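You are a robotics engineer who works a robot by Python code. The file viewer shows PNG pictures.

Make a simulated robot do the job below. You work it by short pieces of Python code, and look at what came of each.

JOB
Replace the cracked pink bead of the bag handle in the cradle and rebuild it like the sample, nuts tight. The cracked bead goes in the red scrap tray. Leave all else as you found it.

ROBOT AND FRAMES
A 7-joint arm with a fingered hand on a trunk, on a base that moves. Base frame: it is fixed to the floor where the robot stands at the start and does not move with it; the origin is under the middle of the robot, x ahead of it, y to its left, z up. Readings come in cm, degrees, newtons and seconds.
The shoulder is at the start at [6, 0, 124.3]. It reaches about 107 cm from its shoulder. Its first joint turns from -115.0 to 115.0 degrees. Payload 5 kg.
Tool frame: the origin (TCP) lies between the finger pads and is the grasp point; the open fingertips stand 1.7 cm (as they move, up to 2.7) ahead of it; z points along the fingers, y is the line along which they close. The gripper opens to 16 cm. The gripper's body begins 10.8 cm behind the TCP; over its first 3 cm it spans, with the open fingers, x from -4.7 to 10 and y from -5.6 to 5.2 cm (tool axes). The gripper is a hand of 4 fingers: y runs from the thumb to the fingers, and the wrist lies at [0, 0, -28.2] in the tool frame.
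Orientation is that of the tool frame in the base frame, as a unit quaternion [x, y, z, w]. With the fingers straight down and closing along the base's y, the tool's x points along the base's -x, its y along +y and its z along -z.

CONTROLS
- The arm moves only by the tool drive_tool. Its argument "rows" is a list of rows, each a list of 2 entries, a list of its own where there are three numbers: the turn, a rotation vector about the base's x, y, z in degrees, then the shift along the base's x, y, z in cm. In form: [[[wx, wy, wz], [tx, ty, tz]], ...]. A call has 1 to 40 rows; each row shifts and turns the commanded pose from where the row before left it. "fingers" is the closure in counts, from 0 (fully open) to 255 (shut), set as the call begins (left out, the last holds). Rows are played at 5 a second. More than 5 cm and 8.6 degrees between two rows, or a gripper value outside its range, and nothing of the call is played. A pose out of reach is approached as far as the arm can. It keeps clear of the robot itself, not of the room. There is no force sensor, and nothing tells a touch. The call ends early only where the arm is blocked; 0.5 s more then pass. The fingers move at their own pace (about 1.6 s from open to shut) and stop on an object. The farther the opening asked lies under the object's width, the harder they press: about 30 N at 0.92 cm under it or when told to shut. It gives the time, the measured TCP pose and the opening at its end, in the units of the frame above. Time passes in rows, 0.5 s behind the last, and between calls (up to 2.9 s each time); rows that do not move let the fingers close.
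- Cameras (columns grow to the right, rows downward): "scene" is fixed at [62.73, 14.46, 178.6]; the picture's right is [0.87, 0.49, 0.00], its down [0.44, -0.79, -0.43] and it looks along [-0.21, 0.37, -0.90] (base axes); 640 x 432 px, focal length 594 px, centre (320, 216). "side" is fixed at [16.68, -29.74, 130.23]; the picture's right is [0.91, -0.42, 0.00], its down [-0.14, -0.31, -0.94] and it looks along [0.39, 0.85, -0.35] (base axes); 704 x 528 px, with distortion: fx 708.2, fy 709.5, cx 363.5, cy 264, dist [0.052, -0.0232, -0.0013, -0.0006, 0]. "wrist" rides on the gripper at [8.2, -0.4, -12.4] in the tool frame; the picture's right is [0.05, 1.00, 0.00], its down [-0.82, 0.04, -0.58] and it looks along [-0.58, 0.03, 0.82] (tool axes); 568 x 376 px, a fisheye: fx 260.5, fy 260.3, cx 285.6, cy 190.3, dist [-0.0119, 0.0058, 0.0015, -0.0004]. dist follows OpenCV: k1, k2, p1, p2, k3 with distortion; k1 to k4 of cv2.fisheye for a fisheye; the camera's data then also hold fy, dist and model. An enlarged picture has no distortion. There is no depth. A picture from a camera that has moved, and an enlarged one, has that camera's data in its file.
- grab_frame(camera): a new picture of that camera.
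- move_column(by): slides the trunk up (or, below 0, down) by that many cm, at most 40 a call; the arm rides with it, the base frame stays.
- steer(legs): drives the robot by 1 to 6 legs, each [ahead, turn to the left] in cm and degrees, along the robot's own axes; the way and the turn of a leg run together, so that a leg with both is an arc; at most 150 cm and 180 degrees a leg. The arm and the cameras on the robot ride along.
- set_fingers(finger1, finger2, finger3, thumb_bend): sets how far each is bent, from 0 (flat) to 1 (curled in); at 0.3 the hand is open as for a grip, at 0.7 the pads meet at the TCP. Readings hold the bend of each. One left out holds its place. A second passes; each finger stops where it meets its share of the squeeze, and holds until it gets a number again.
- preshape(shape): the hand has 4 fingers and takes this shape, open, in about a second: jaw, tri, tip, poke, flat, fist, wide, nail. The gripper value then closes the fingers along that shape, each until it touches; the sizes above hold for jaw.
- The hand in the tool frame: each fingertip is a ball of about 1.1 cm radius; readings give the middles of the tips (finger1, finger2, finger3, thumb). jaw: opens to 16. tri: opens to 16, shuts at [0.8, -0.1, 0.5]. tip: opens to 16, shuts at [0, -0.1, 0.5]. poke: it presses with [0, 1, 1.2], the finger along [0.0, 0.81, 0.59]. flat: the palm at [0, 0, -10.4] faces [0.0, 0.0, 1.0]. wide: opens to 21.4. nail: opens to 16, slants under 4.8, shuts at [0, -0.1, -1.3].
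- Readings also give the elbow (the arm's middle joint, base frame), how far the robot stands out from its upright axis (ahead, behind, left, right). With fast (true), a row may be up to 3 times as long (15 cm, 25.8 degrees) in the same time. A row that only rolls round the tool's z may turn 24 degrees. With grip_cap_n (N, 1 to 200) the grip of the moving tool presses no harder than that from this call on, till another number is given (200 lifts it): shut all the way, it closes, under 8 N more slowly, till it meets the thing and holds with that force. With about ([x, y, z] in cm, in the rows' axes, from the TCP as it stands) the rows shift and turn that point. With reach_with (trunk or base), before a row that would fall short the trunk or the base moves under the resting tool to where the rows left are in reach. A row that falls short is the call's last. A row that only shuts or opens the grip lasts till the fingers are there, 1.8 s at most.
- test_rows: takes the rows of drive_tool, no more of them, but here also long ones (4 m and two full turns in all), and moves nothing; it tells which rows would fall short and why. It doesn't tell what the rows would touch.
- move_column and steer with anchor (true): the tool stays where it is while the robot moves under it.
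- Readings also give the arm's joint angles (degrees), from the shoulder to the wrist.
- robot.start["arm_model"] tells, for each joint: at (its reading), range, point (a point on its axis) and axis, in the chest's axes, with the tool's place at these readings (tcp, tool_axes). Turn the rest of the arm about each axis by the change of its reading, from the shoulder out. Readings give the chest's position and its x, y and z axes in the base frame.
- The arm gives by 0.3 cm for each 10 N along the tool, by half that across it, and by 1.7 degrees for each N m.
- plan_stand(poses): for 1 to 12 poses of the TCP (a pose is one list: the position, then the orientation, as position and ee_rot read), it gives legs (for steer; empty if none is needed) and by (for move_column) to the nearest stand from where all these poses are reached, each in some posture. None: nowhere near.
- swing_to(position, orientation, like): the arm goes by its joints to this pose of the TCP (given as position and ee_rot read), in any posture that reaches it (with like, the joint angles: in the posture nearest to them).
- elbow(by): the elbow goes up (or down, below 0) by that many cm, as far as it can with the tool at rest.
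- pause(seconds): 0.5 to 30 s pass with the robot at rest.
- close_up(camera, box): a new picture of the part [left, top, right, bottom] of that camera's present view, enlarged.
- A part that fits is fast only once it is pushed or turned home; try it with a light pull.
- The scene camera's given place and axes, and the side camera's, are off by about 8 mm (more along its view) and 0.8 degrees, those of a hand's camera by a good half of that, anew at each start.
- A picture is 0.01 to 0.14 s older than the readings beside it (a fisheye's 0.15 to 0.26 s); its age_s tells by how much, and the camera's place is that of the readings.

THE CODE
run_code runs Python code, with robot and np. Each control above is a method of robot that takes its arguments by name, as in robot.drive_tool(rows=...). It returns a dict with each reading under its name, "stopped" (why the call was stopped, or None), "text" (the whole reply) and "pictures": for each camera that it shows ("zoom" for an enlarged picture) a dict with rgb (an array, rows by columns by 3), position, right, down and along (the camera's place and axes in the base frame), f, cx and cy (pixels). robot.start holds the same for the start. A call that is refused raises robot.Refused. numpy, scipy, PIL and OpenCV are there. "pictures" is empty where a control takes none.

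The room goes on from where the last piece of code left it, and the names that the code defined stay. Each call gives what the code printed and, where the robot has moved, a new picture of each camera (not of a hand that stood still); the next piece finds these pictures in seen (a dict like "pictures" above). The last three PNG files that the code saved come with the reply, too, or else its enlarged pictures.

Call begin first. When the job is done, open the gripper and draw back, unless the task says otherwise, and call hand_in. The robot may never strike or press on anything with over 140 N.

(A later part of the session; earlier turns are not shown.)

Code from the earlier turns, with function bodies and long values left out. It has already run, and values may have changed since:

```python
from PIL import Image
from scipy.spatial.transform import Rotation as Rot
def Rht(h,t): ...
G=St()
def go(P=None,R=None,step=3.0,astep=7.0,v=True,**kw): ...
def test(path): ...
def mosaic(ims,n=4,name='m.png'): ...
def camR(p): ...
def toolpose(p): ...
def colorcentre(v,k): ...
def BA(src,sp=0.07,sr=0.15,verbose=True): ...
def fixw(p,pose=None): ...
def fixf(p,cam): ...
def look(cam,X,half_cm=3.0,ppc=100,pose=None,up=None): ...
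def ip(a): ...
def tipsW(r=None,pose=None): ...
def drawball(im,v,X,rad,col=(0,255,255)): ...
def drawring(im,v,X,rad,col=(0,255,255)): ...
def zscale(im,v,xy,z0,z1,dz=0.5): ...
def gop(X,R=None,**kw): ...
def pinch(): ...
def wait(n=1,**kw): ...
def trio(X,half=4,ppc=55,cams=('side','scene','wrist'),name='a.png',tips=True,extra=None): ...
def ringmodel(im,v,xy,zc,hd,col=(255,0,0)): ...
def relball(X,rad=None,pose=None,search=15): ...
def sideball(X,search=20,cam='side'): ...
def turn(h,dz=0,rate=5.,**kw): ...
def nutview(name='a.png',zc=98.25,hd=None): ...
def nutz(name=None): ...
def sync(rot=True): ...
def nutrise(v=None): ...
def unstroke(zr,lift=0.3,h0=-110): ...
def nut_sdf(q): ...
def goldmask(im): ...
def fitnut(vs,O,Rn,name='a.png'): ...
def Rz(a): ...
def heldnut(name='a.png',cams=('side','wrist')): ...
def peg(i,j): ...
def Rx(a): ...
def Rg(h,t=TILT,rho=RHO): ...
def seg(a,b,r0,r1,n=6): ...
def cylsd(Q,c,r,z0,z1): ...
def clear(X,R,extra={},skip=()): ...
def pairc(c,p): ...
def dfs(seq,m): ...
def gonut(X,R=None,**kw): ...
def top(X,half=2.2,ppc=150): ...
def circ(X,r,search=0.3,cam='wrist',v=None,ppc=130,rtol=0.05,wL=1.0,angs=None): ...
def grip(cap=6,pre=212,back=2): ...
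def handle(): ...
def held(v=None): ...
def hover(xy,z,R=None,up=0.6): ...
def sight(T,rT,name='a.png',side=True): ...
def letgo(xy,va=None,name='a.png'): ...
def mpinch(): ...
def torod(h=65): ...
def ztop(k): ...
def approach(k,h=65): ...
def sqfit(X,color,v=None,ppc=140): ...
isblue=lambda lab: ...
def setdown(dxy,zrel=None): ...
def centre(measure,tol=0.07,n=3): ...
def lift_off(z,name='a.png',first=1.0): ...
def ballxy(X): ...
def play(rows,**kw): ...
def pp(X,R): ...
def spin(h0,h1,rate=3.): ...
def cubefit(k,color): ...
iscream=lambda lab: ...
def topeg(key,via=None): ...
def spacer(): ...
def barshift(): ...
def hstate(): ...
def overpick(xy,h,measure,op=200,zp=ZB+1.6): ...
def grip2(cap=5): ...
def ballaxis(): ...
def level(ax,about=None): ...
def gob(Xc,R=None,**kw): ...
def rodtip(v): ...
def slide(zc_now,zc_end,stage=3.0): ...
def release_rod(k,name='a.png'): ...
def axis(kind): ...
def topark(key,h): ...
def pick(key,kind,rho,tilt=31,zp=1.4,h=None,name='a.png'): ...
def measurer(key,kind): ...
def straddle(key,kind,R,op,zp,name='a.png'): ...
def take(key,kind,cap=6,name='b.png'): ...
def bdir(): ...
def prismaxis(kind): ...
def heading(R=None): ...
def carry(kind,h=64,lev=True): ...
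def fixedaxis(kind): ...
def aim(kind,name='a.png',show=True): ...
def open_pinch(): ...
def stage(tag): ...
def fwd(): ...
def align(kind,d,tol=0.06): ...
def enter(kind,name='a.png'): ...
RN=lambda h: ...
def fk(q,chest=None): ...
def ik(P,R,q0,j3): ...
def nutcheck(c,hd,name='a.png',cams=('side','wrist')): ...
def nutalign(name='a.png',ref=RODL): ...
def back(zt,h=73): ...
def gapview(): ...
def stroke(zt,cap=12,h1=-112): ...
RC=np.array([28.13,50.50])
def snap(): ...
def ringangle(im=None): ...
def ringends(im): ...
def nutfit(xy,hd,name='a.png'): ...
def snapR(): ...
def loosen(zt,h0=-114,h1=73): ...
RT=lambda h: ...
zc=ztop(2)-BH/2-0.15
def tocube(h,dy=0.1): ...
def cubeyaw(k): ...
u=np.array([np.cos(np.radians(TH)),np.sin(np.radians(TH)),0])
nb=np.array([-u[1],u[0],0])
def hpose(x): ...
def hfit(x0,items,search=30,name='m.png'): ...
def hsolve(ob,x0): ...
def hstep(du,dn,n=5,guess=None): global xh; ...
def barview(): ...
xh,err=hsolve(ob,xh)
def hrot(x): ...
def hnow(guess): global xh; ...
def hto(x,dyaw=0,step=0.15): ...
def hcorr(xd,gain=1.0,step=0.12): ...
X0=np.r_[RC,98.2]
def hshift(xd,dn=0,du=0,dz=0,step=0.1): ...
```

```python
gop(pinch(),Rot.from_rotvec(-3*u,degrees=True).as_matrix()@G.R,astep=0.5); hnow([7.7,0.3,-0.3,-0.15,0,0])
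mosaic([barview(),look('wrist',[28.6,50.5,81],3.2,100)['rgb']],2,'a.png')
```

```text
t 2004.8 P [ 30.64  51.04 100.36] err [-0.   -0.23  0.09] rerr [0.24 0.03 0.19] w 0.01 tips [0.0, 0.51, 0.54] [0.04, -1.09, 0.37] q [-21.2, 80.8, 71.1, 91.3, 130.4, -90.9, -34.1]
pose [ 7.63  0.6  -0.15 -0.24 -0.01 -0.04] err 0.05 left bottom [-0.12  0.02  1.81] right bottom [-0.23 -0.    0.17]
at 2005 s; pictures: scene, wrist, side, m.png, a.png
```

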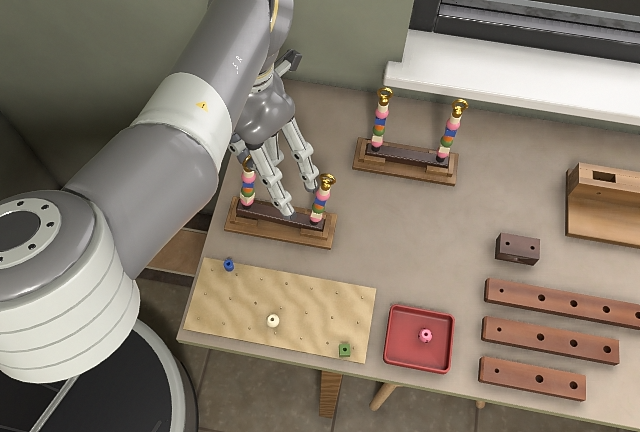

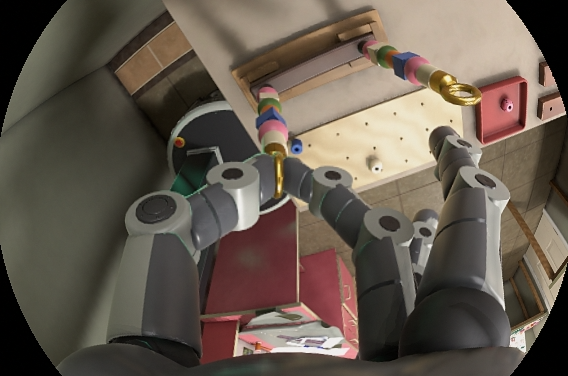

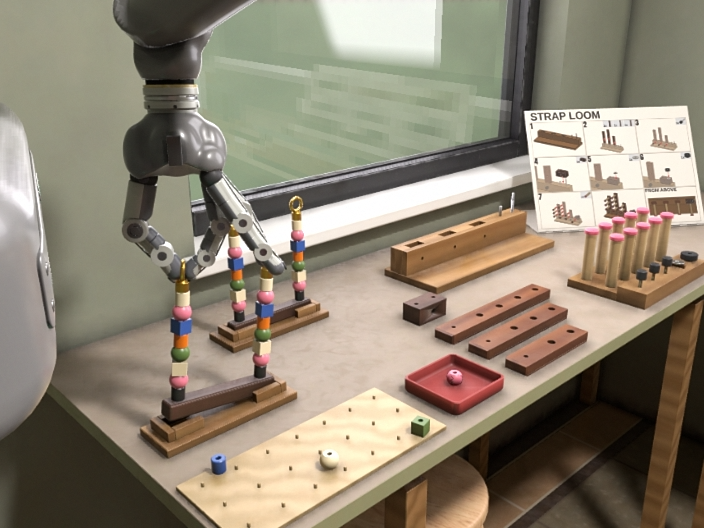

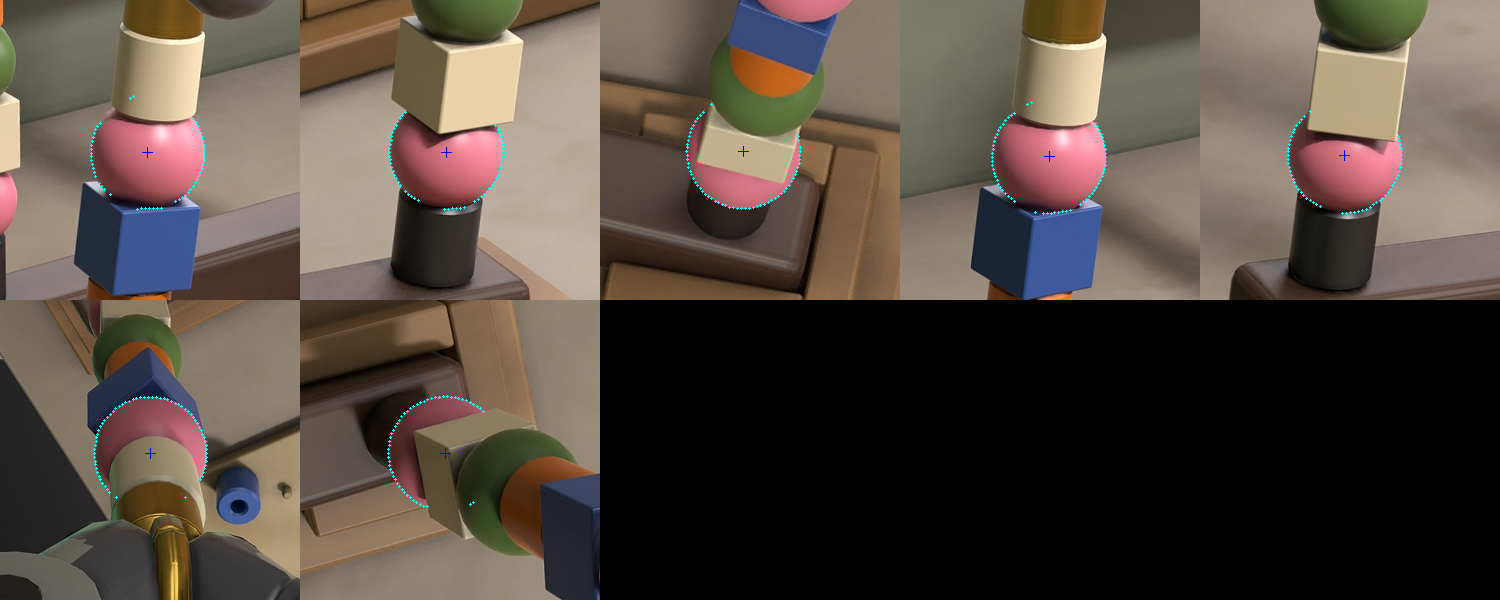

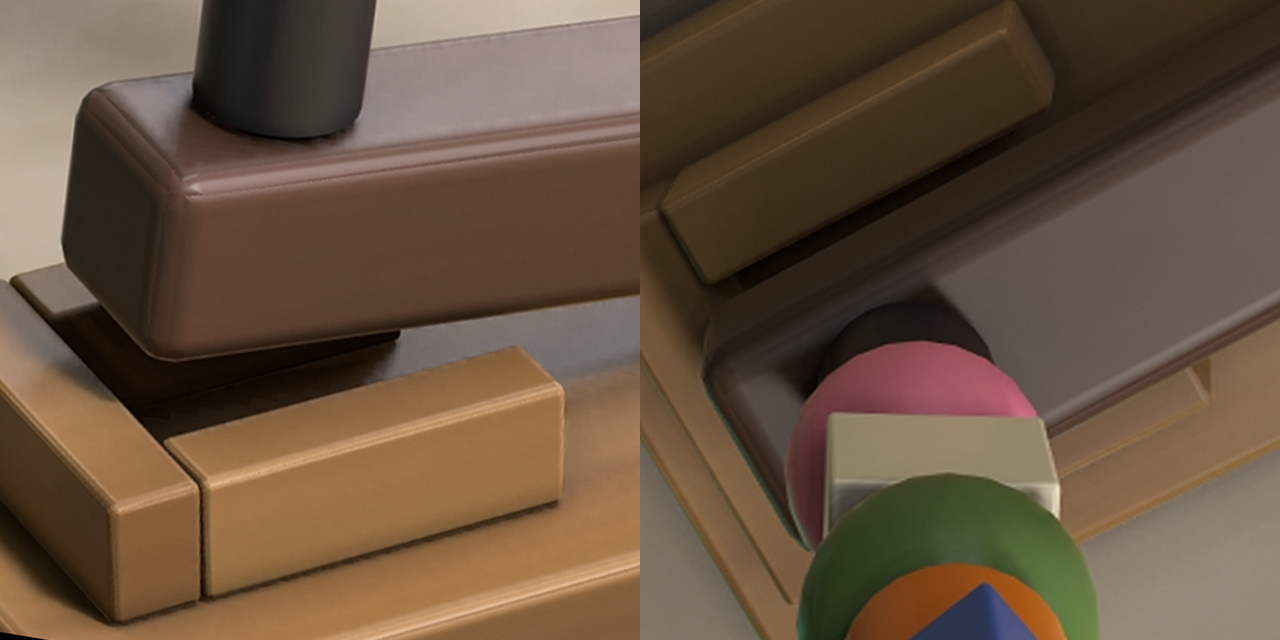

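```python
hshift([5.4,0.5,-0.1,-0.08,0,-0.04])
mosaic([barview(),look('wrist',[28.6,50.5,81],3.2,100)['rgb']],2,'a.png')
```

```text
move [-0.62  0.03 -0.46]
t 2006.8 P [ 29.97  50.95 100.02] err [-0.06 -0.15  0.2 ] rerr [ 0.2  -0.11  0.4 ] w 0.01 tips [0.0, 0.51, 0.54] [0.04, -1.09, 0.37] q [-22.0, 80.0, 70.1, 93.5, 127.8, -89.4, -31.5]
pose [ 5.72  0.1  -0.18 -0.17  0.08 -0.1 ] err 0.09 left bottom [-0.1   0.12  1.29] right bottom [-0.16  0.08  0.06]
at 2007 s; pictures: scene, wrist, side, m.png, a.png
```

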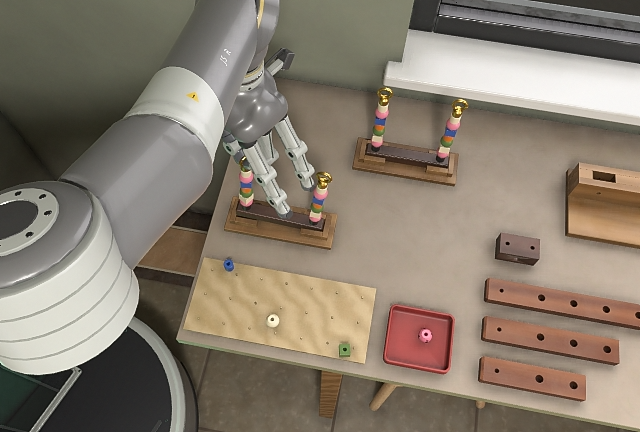

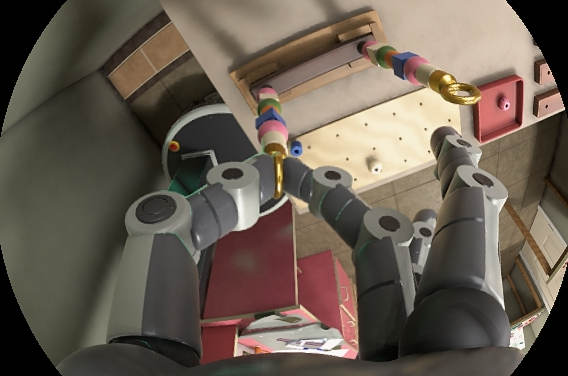

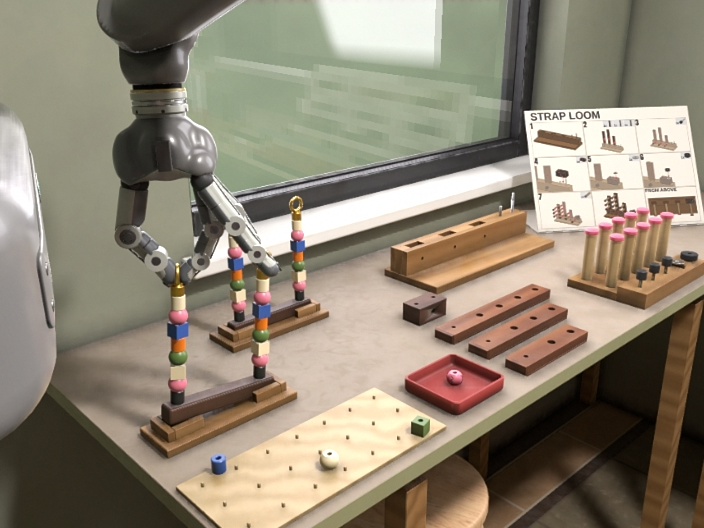

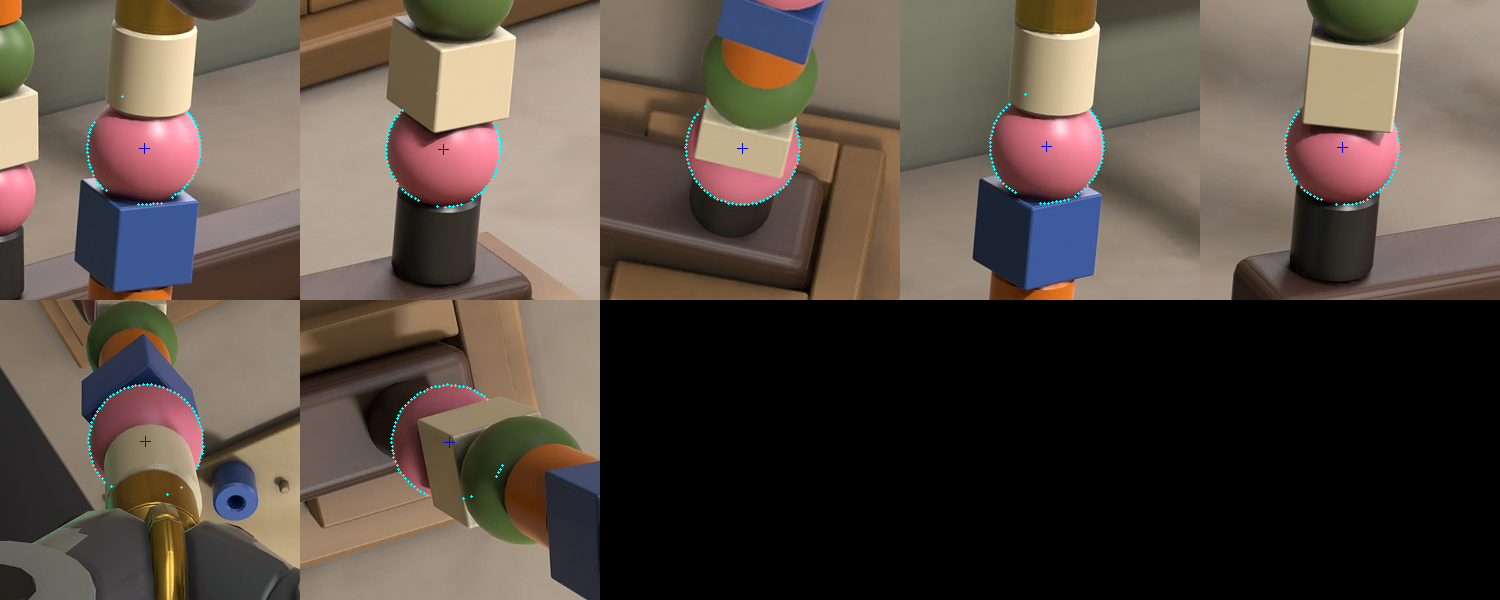

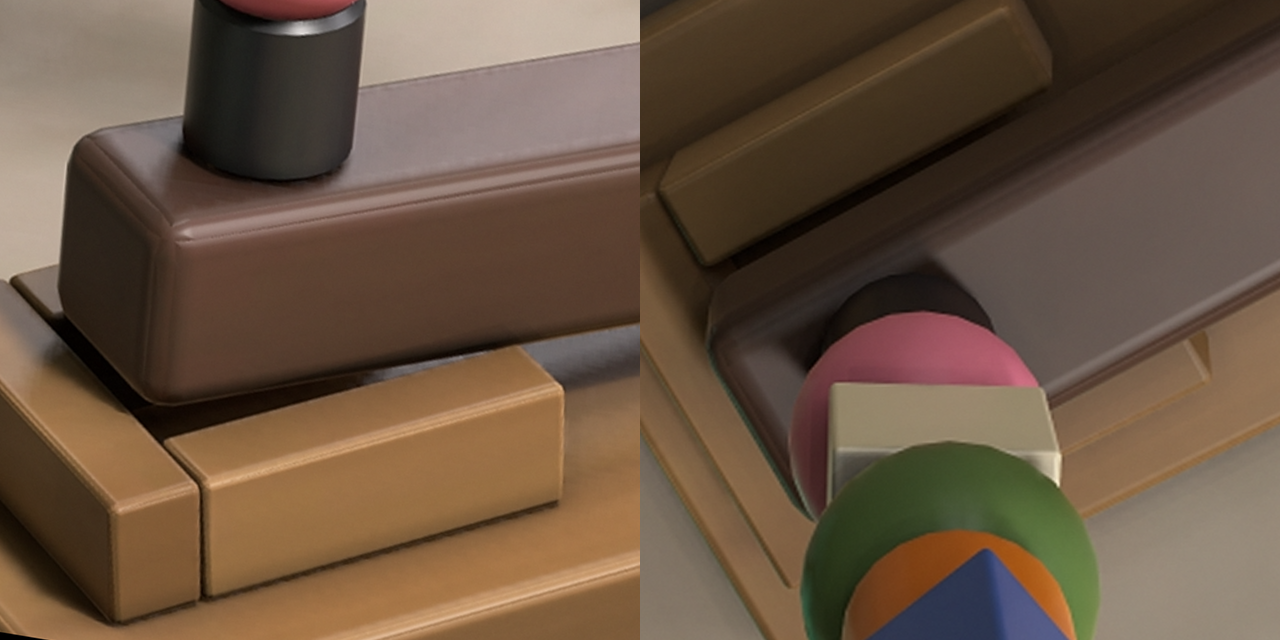

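```python
hshift([4.0,0.1,0,-0.03,0.03,-0.08])
mosaic([barview(),look('wrist',[28.6,50.5,81],3.2,100)['rgb']],2,'a.png')
```

```text
move [-0.45 -0.09 -0.35]
t 2008.4 P [29.64 50.67 99.54] err [ 0.03 -0.19  0.07] rerr [0.4  0.05 0.23] w 0.01 tips [0.02, 0.53, 0.49] [0.04, -1.09, 0.37] q [-21.7, 79.7, 70.0, 95.6, 125.5, -88.7, -29.3]
pose [ 3.95  0.42  0.17 -0.08 -0.03 -0.04] err 0.05 left bottom [-0.05 -0.07  0.92] right bottom [-0.08 -0.03  0.07]
at 2008 s; pictures: scene, wrist, side, m.png, a.png
```

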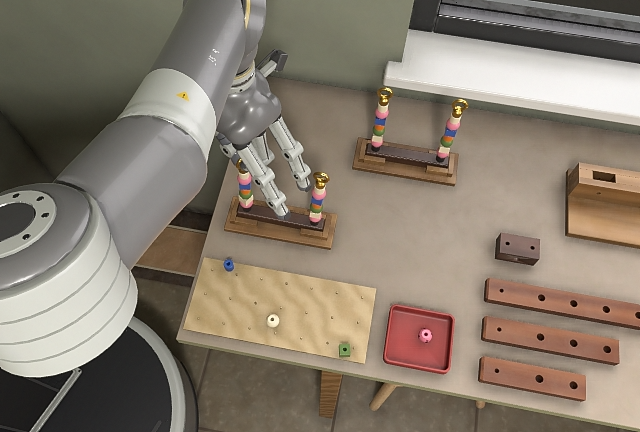

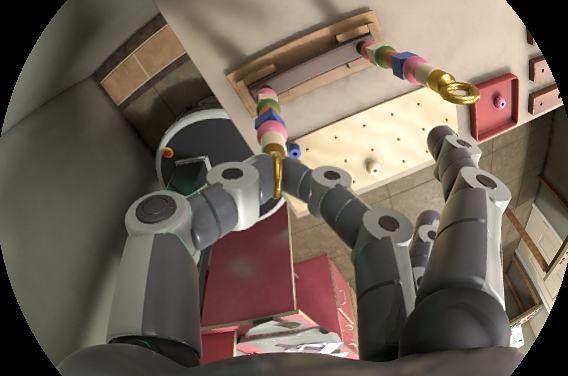

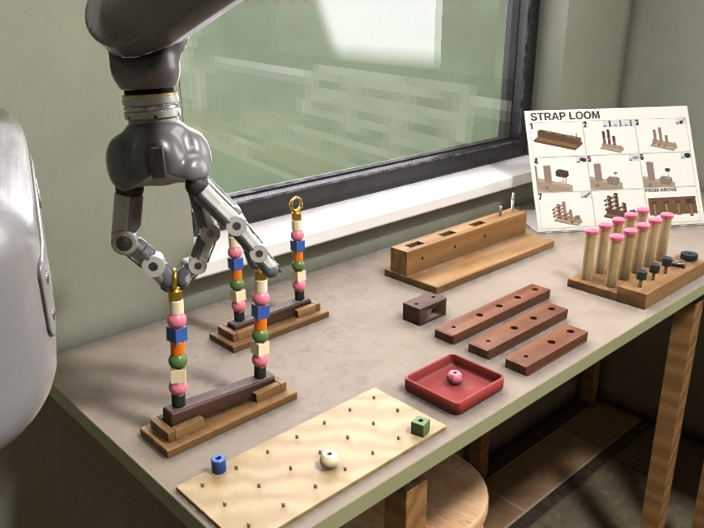

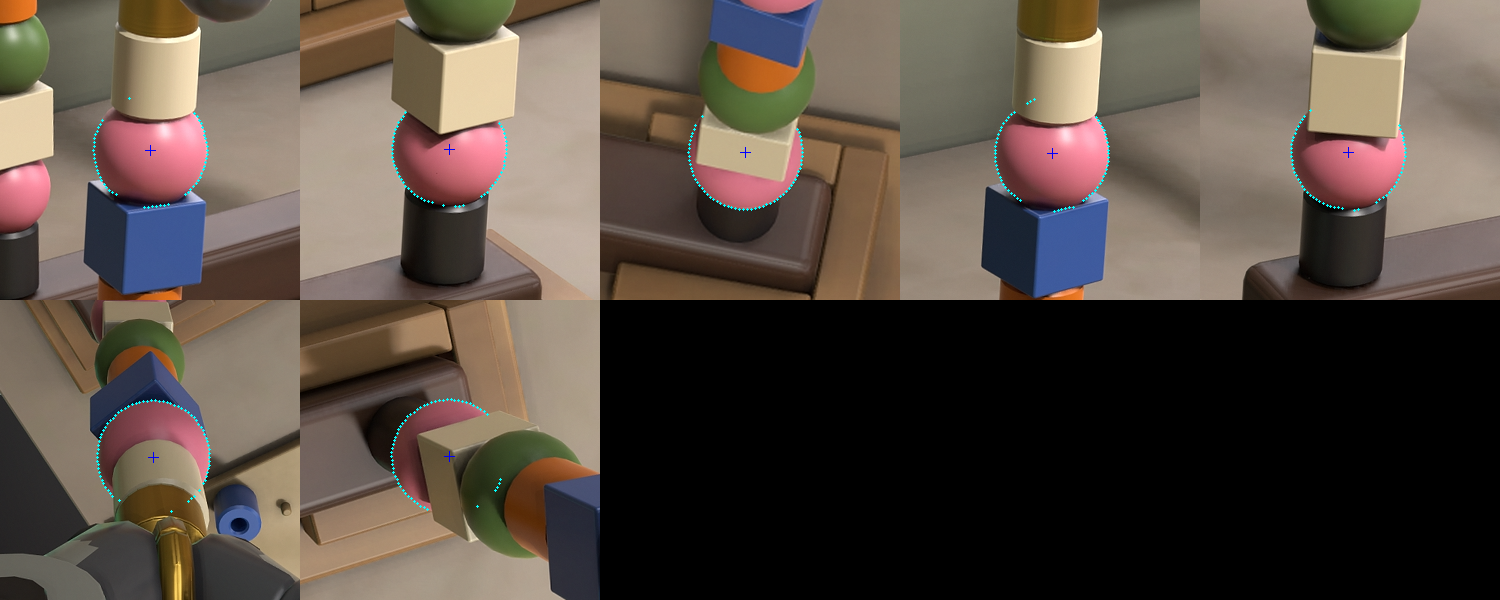

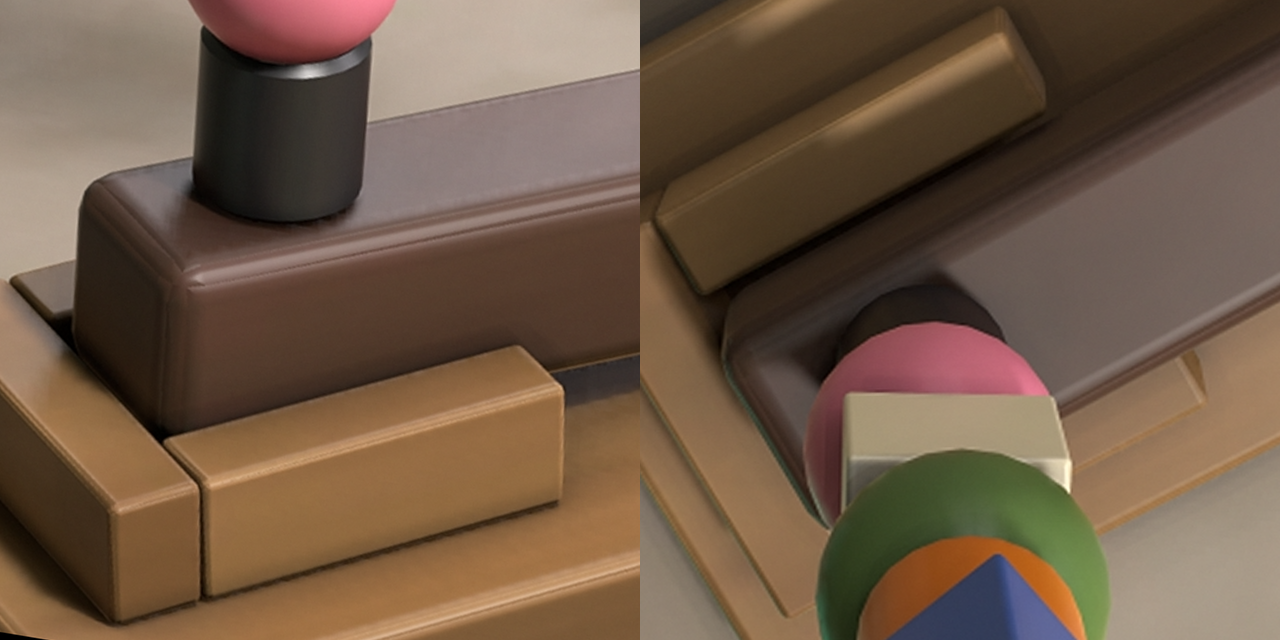

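```python
hshift([2.0,0,0,0,0,-0.03])
hshift([0.1,0,0,0,0,0])
mosaic([barview(),look('side',[39.6,54.3,80.8],3.2,100)['rgb']],2,'a.png')
```

```text
move [-0.57  0.21 -0.43]
t 2010.5 P [28.97 50.78 99.09] err [-0.02 -0.09  0.05] rerr [0.18 0.14 0.16] w 0.01 tips [-0.01, 0.41, 0.47] [0.0, -1.24, 0.36] q [-22.4, 79.2, 69.2, 97.3, 123.3, -87.5, -27.0]
pose [ 1.81  0.21 -0.2  -0.05 -0.03  0.  ] err 0.04 left bottom [-0.04  0.02  0.44] right bottom [-0.05 -0.02  0.05]
move [-0.51  0.05 -0.41]
t 2012.4 P [28.37 50.59 98.79] err [-0.1  -0.16  0.15] rerr [0.03 0.01 0.24] w 0.01 tips [-0.01, 0.41, 0.47] [0.0, -1.24, 0.36] q [-23.3, 78.6, 68.2, 98.6, 121.5, -86.8, -24.8]
pose [ 0.54 -0.47 -0.13  0.03  0.03 -0.12] err 0.11 left bottom [0.03 0.06 0.01] right bottom [ 0.03  0.03 -0.1 ]
at 2012 s; pictures: scene, wrist, side, m.png, a.png
```

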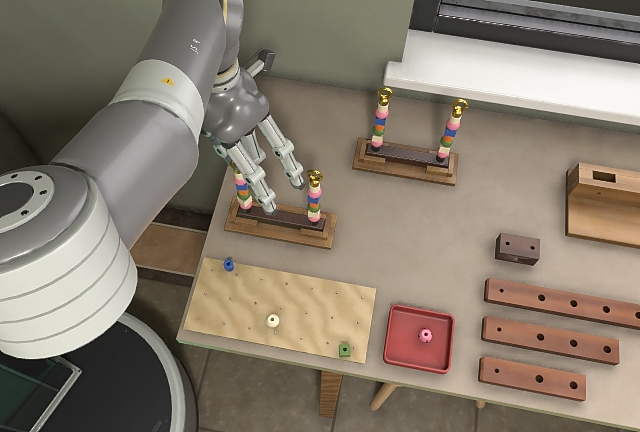

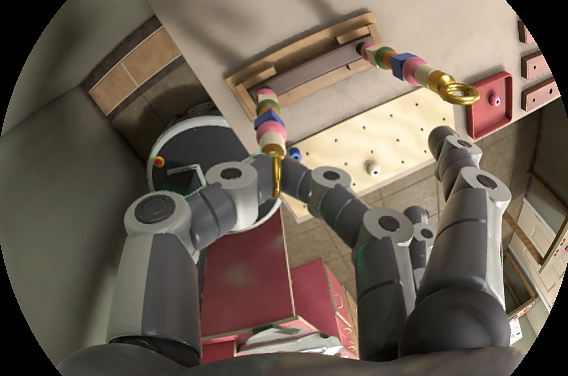

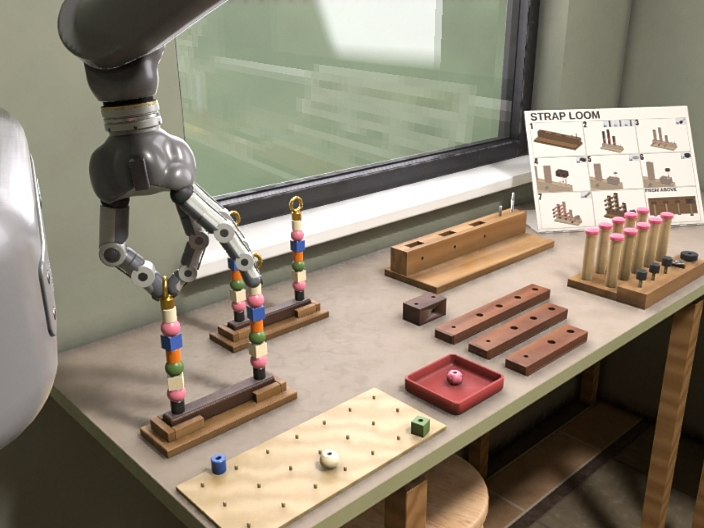

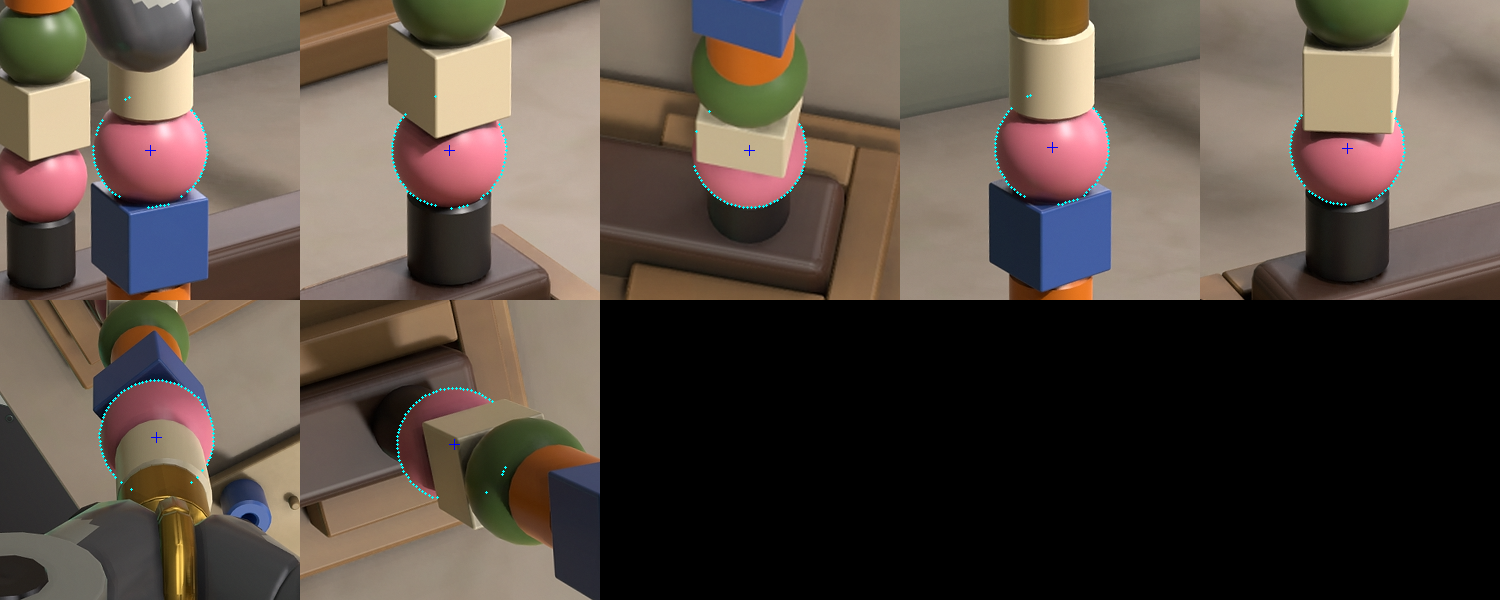

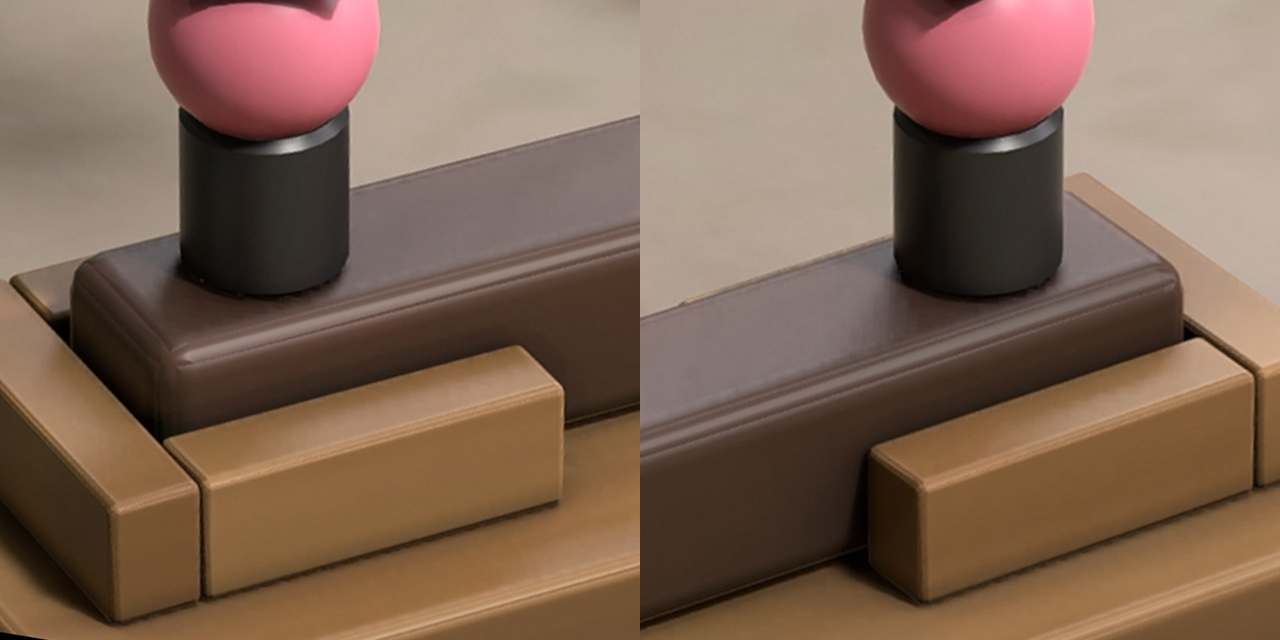

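```python
wait(3,fingers=185); sync()
gop([*RC,98.3],Rht(73,0),step=0.3,astep=1.5); G.h=73
sync(); gop([*RC,98.25],Rht(73,0)); 
hnow([0,0,0,0,0,0]); print(hstate(), nutrise()[0])
mosaic([cubeyaw(2),cubeyaw(5)],2,'c.png')
nutcheck(np.r_[RC,98.2],77,name='a.png')
```

```text
t 2015.7 P [28.3  50.12 98.93] err [ 0.03 -0.34  0.16] rerr [ 0.16 -0.02  0.07] w 4.4 tips [-0.07, 3.25, 0.63] [-0.08, -3.53, 0.45] q [-18.0, 81.2, 70.5, 101.2, 118.7, -82.0, -22.8]
t 2016.4 P [28.13 50.56 98.65] err [-0.14  0.1  -0.07] rerr [-0.   -0.    0.17] w 4.4 tips [-0.07, 3.25, 0.63] [-0.08, -3.53, 0.45] q [-18.6, 81.4, 70.4, 100.7, 118.7, -82.0, -22.9]
pose [ 0.44 -0.11 -0.15 -0.04 -0.02 -0.07] err 0.04 left bottom [-0.03  0.02  0.03] right bottom [-0.04 -0.01 -0.06]
(array([-0.  , -0.03,  0.61]), array([0.  , 0.01, 0.95])) 99.58770537428575
at 2016 s; pictures: scene, wrist, side, m.png, c.png, a.png
```

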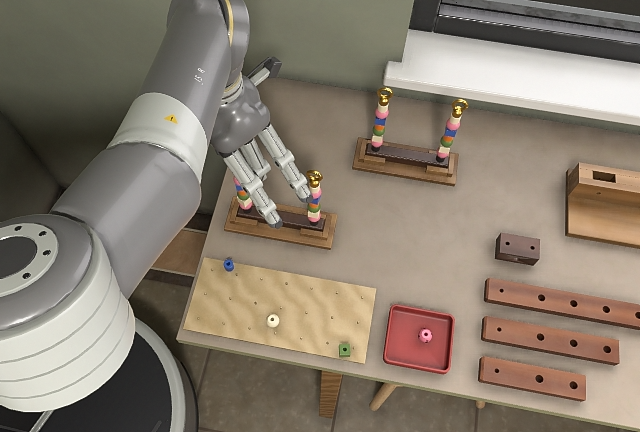

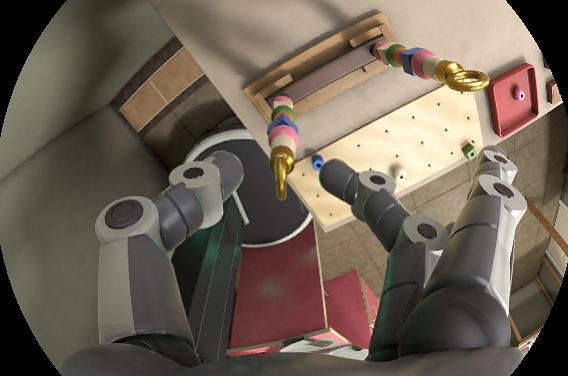

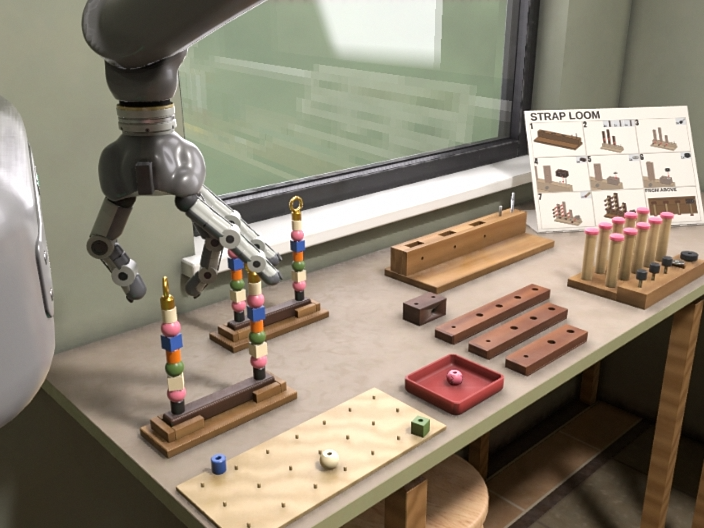

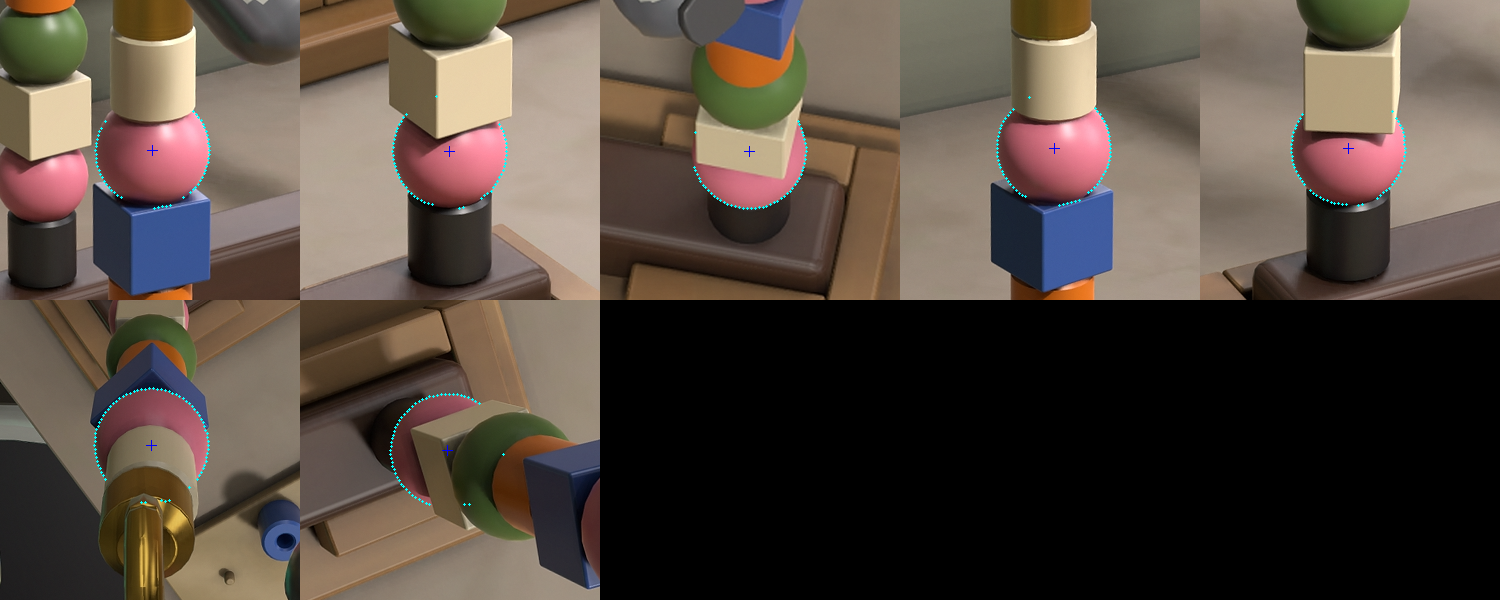

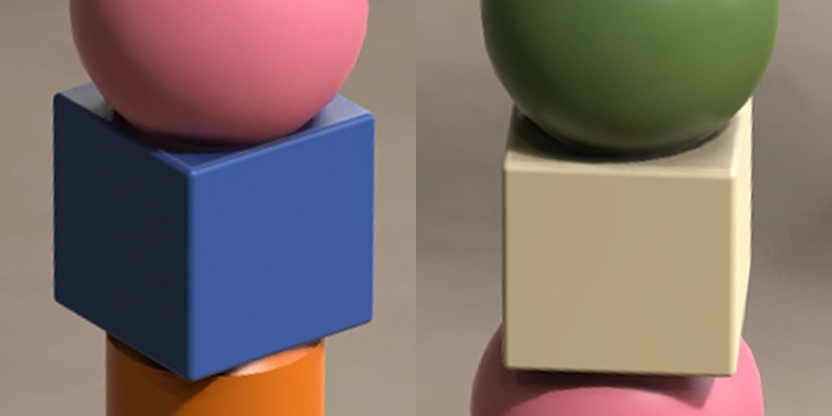

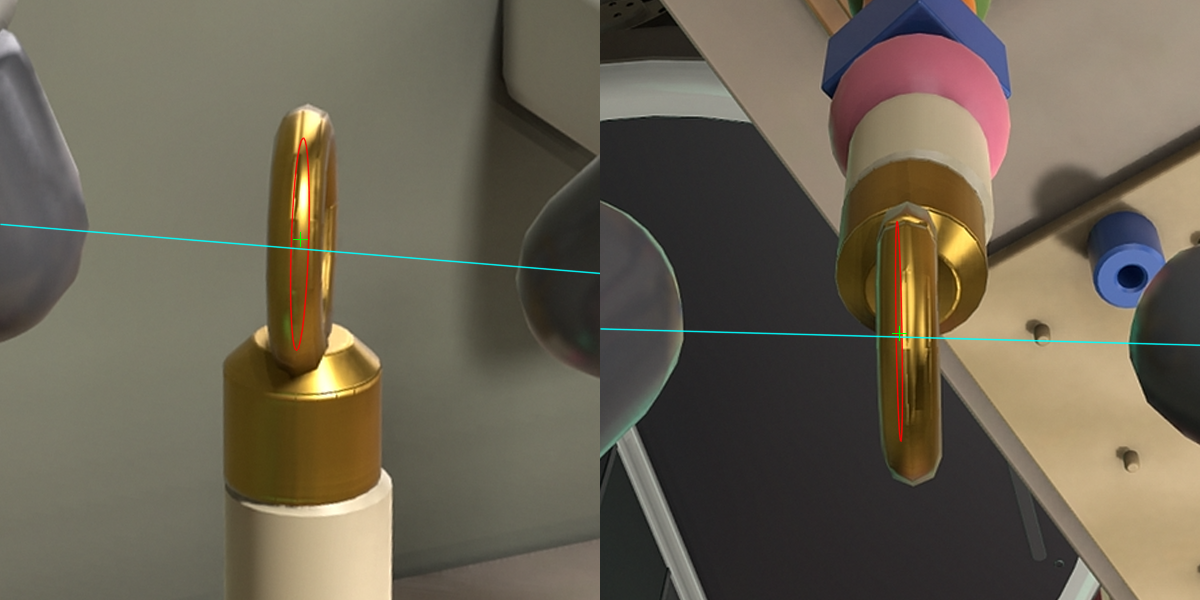

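```python
zt=99.585
turn(-103,rate=8.5); sync(); gop([*RC,zt-1.3],Rht(G.h,0)); wait(1,fingers=215)
nutcheck(np.r_[RC,98.2],77,name='a.png')
```

```text
t 2021.1 P [27.87 50.4  98.61] err [-0.11 -0.13 -0.11] rerr [ 0.23 -0.11 -0.32] w 4.4 tips [-0.07, 3.25, 0.63] [-0.08, -3.53, 0.45] q [-36.9, 56.3, 39.1, 101.3, 141.0, -48.8, 130.3]
t 2021.6 P [27.94 50.73 98.76] err [-0.04  0.2   0.01] rerr [ 0.23 -0.11 -0.07] w 4.4 tips [-0.07, 3.25, 0.63] [-0.08, -3.53, 0.45] q [-36.7, 56.3, 39.2, 101.0, 141.2, -49.2, 129.9]
at 2023 s; pictures: scene, wrist, side, a.png
```

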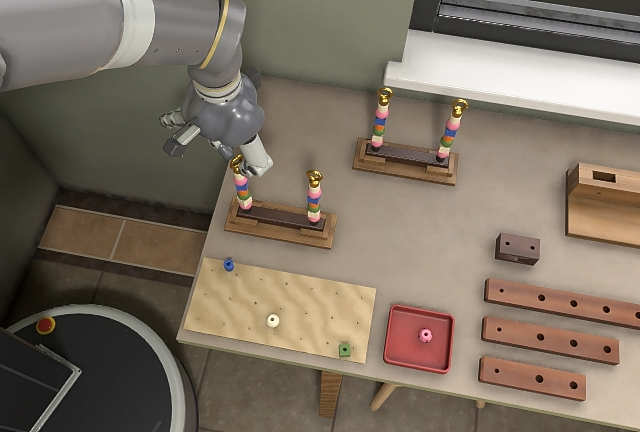

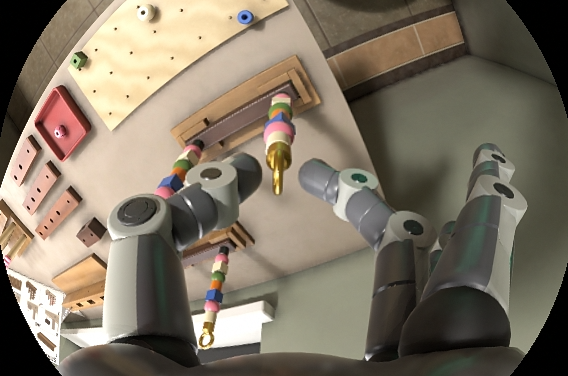

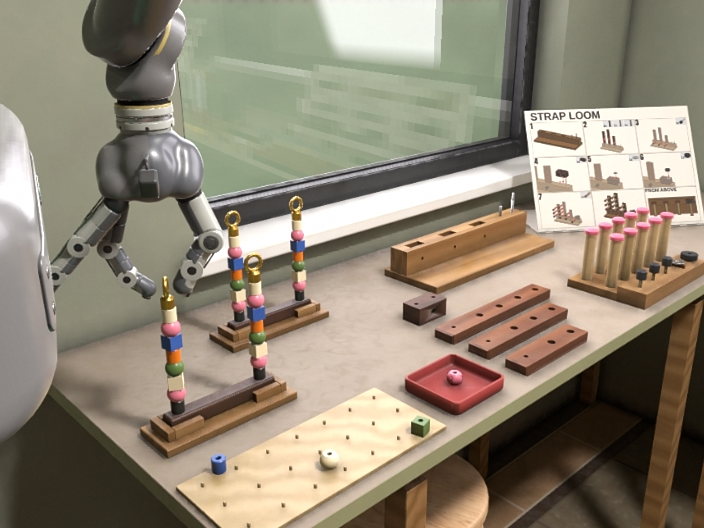

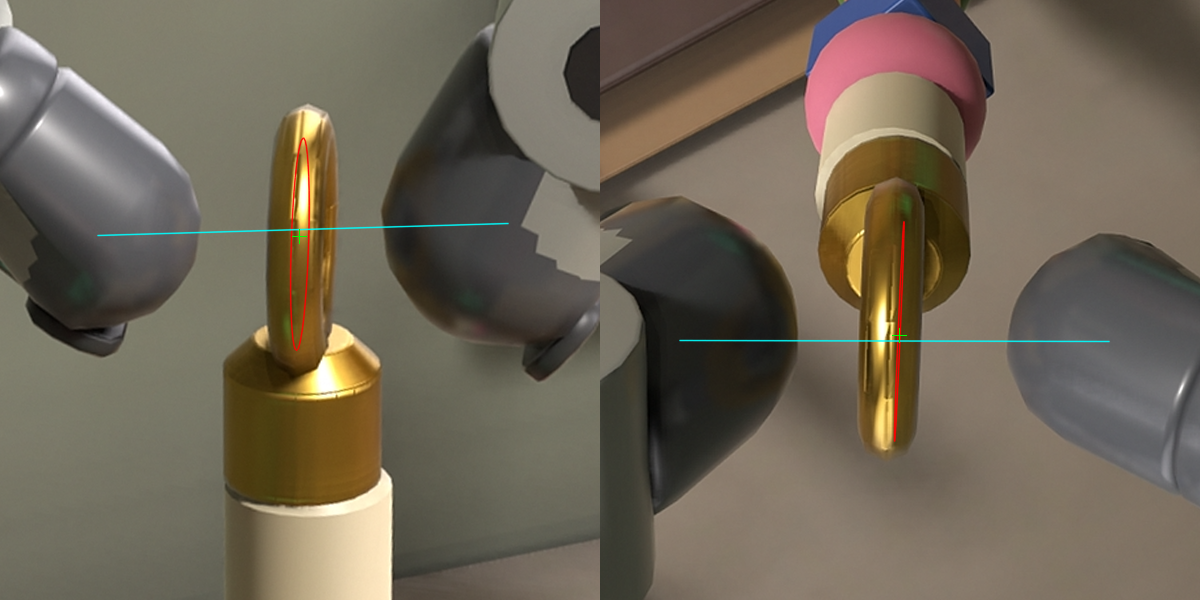

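```python
G.un=0
go(G.P+[0,-0.2,0],v=False); wait(1); print(mpinch()-np.r_[RC,zt-1.3])
wait(1,fingers=228); wait(3,fingers=255,grip_cap_n=12)
turn(73,rate=6,dz=0.03); G.un+=176; post=snapR()
wait(2,fingers=185); zt=nutrise()[0]; print(zt,ringends(post),hstate())
ims=[cubeyaw(2),cubeyaw(5)]
zt,im=loosen(zt,h0=-108,h1=73)
ims+=[cubeyaw(2),cubeyaw(5)]
mosaic(ims,4,'c.png'); Image.fromarray(im).save('a.png')
```

```text
[ 0.02 -0.04 -0.04]
t 2033.5 P [28.29 50.34 98.82] err [0.02 0.08 0.03] rerr [ 0.23 -0.12  0.17] w 0.0 tips [-0.03, 0.89, 0.5] [-0.02, -1.17, 0.37] q [-18.0, 81.3, 70.7, 101.2, 118.7, -82.2, -22.8]
99.58770537428575 -11.5 (array([-0.06, -0.01,  0.61]), array([ 0.  , -0.03,  0.96]))
t 2040.3 P [28.14 50.44 98.67] err [ 0.15  0.09 -0.12] rerr [ 0.04 -0.25  0.02] w 4.29 tips [-0.08, 3.23, 0.59] [0.01, -3.44, 0.37] q [-37.3, 56.2, 38.3, 101.0, 141.6, -48.6, 134.5]
t 2051.5 P [28.12 50.39 98.88] err [-0.15 -0.07  0.12] rerr [-0.02 -0.16  0.42] w 0.02 tips [0.04, 0.77, 0.55] [0.04, -1.38, 0.3] q [-18.5, 80.8, 70.8, 100.8, 119.5, -82.7, -22.9]
backed off 356 ring top 99.646 angles -7.5 (array([-0.12, -0.02,  0.6 ]), array([-0.09, -0.01,  0.96]))
at 2053 s; pictures: scene, wrist, side, c.png, a.png
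```

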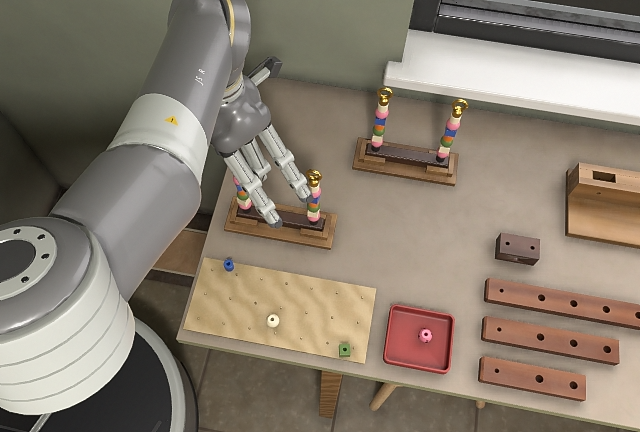

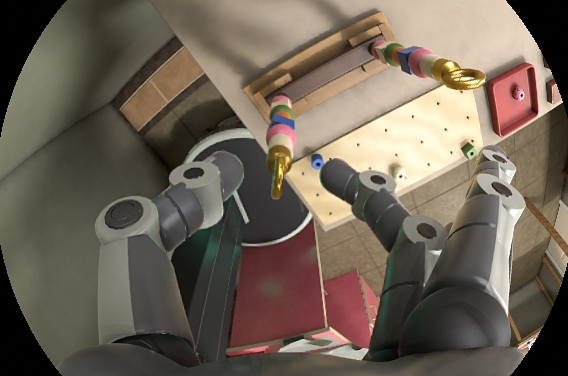

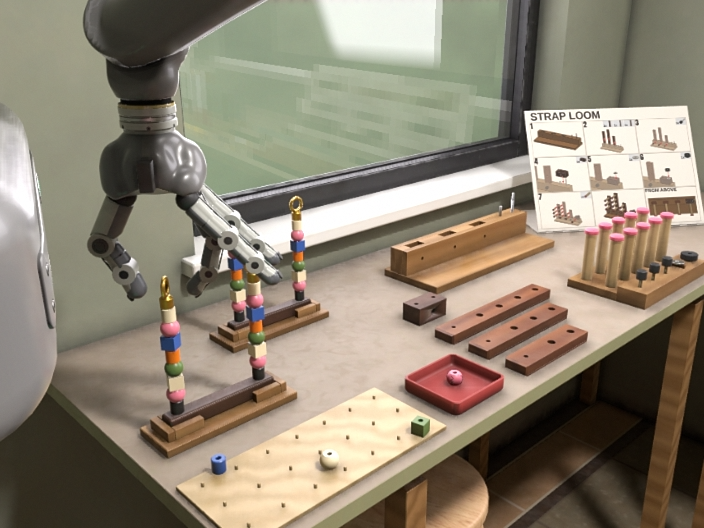

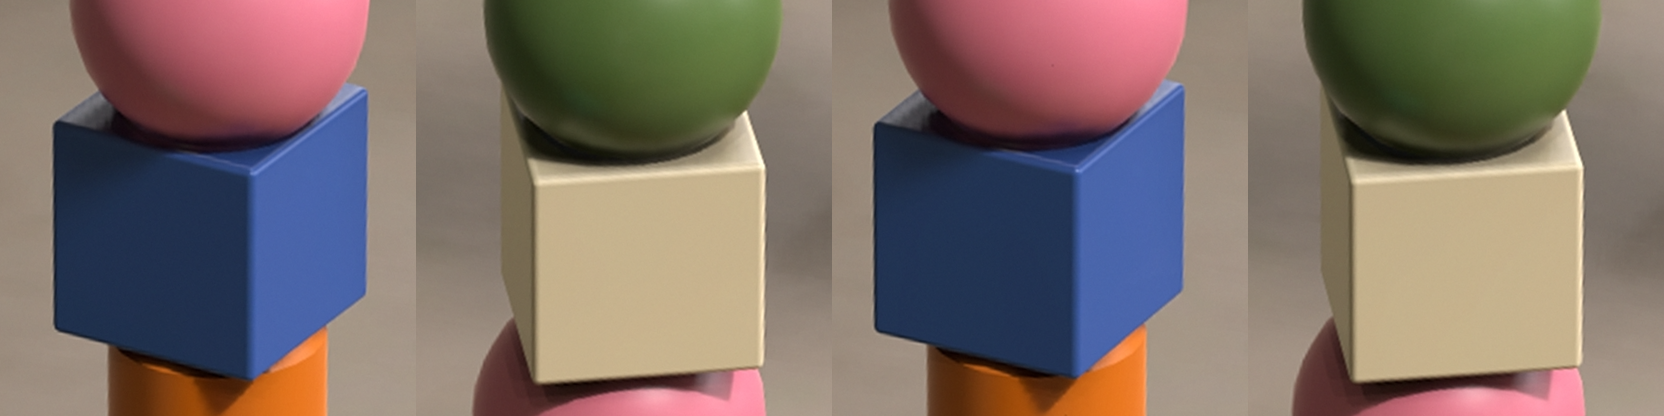

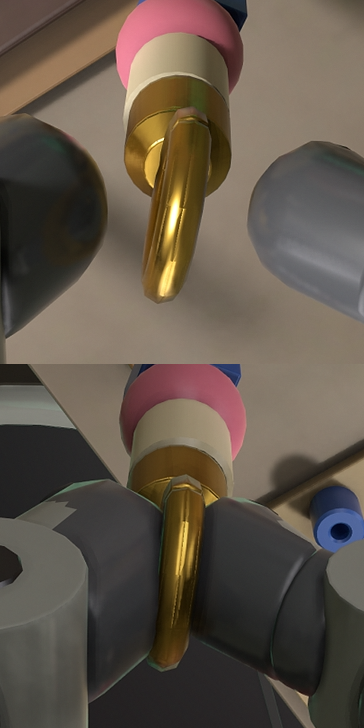

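```python
im=tocube(-35,dy=0.1)
mosaic([im,look('scene',[*RC,zc],3,70)['rgb']],2,'a.png')
```

```text
t 2057.5 P [27.97 50.52 98.84] err [-0.07  0.14  0.08] rerr [-0.03 -0.11  0.2 ] w 4.47 tips [-0.01, 3.39, 0.66] [0.01, -3.48, 0.34] q [-26.8, 65.3, 54.2, 101.3, 129.2, -62.0, 73.9]
at cube [-0.06  0.14 -0.1 ]
at 2064 s; pictures: scene, wrist, side, a.png
```

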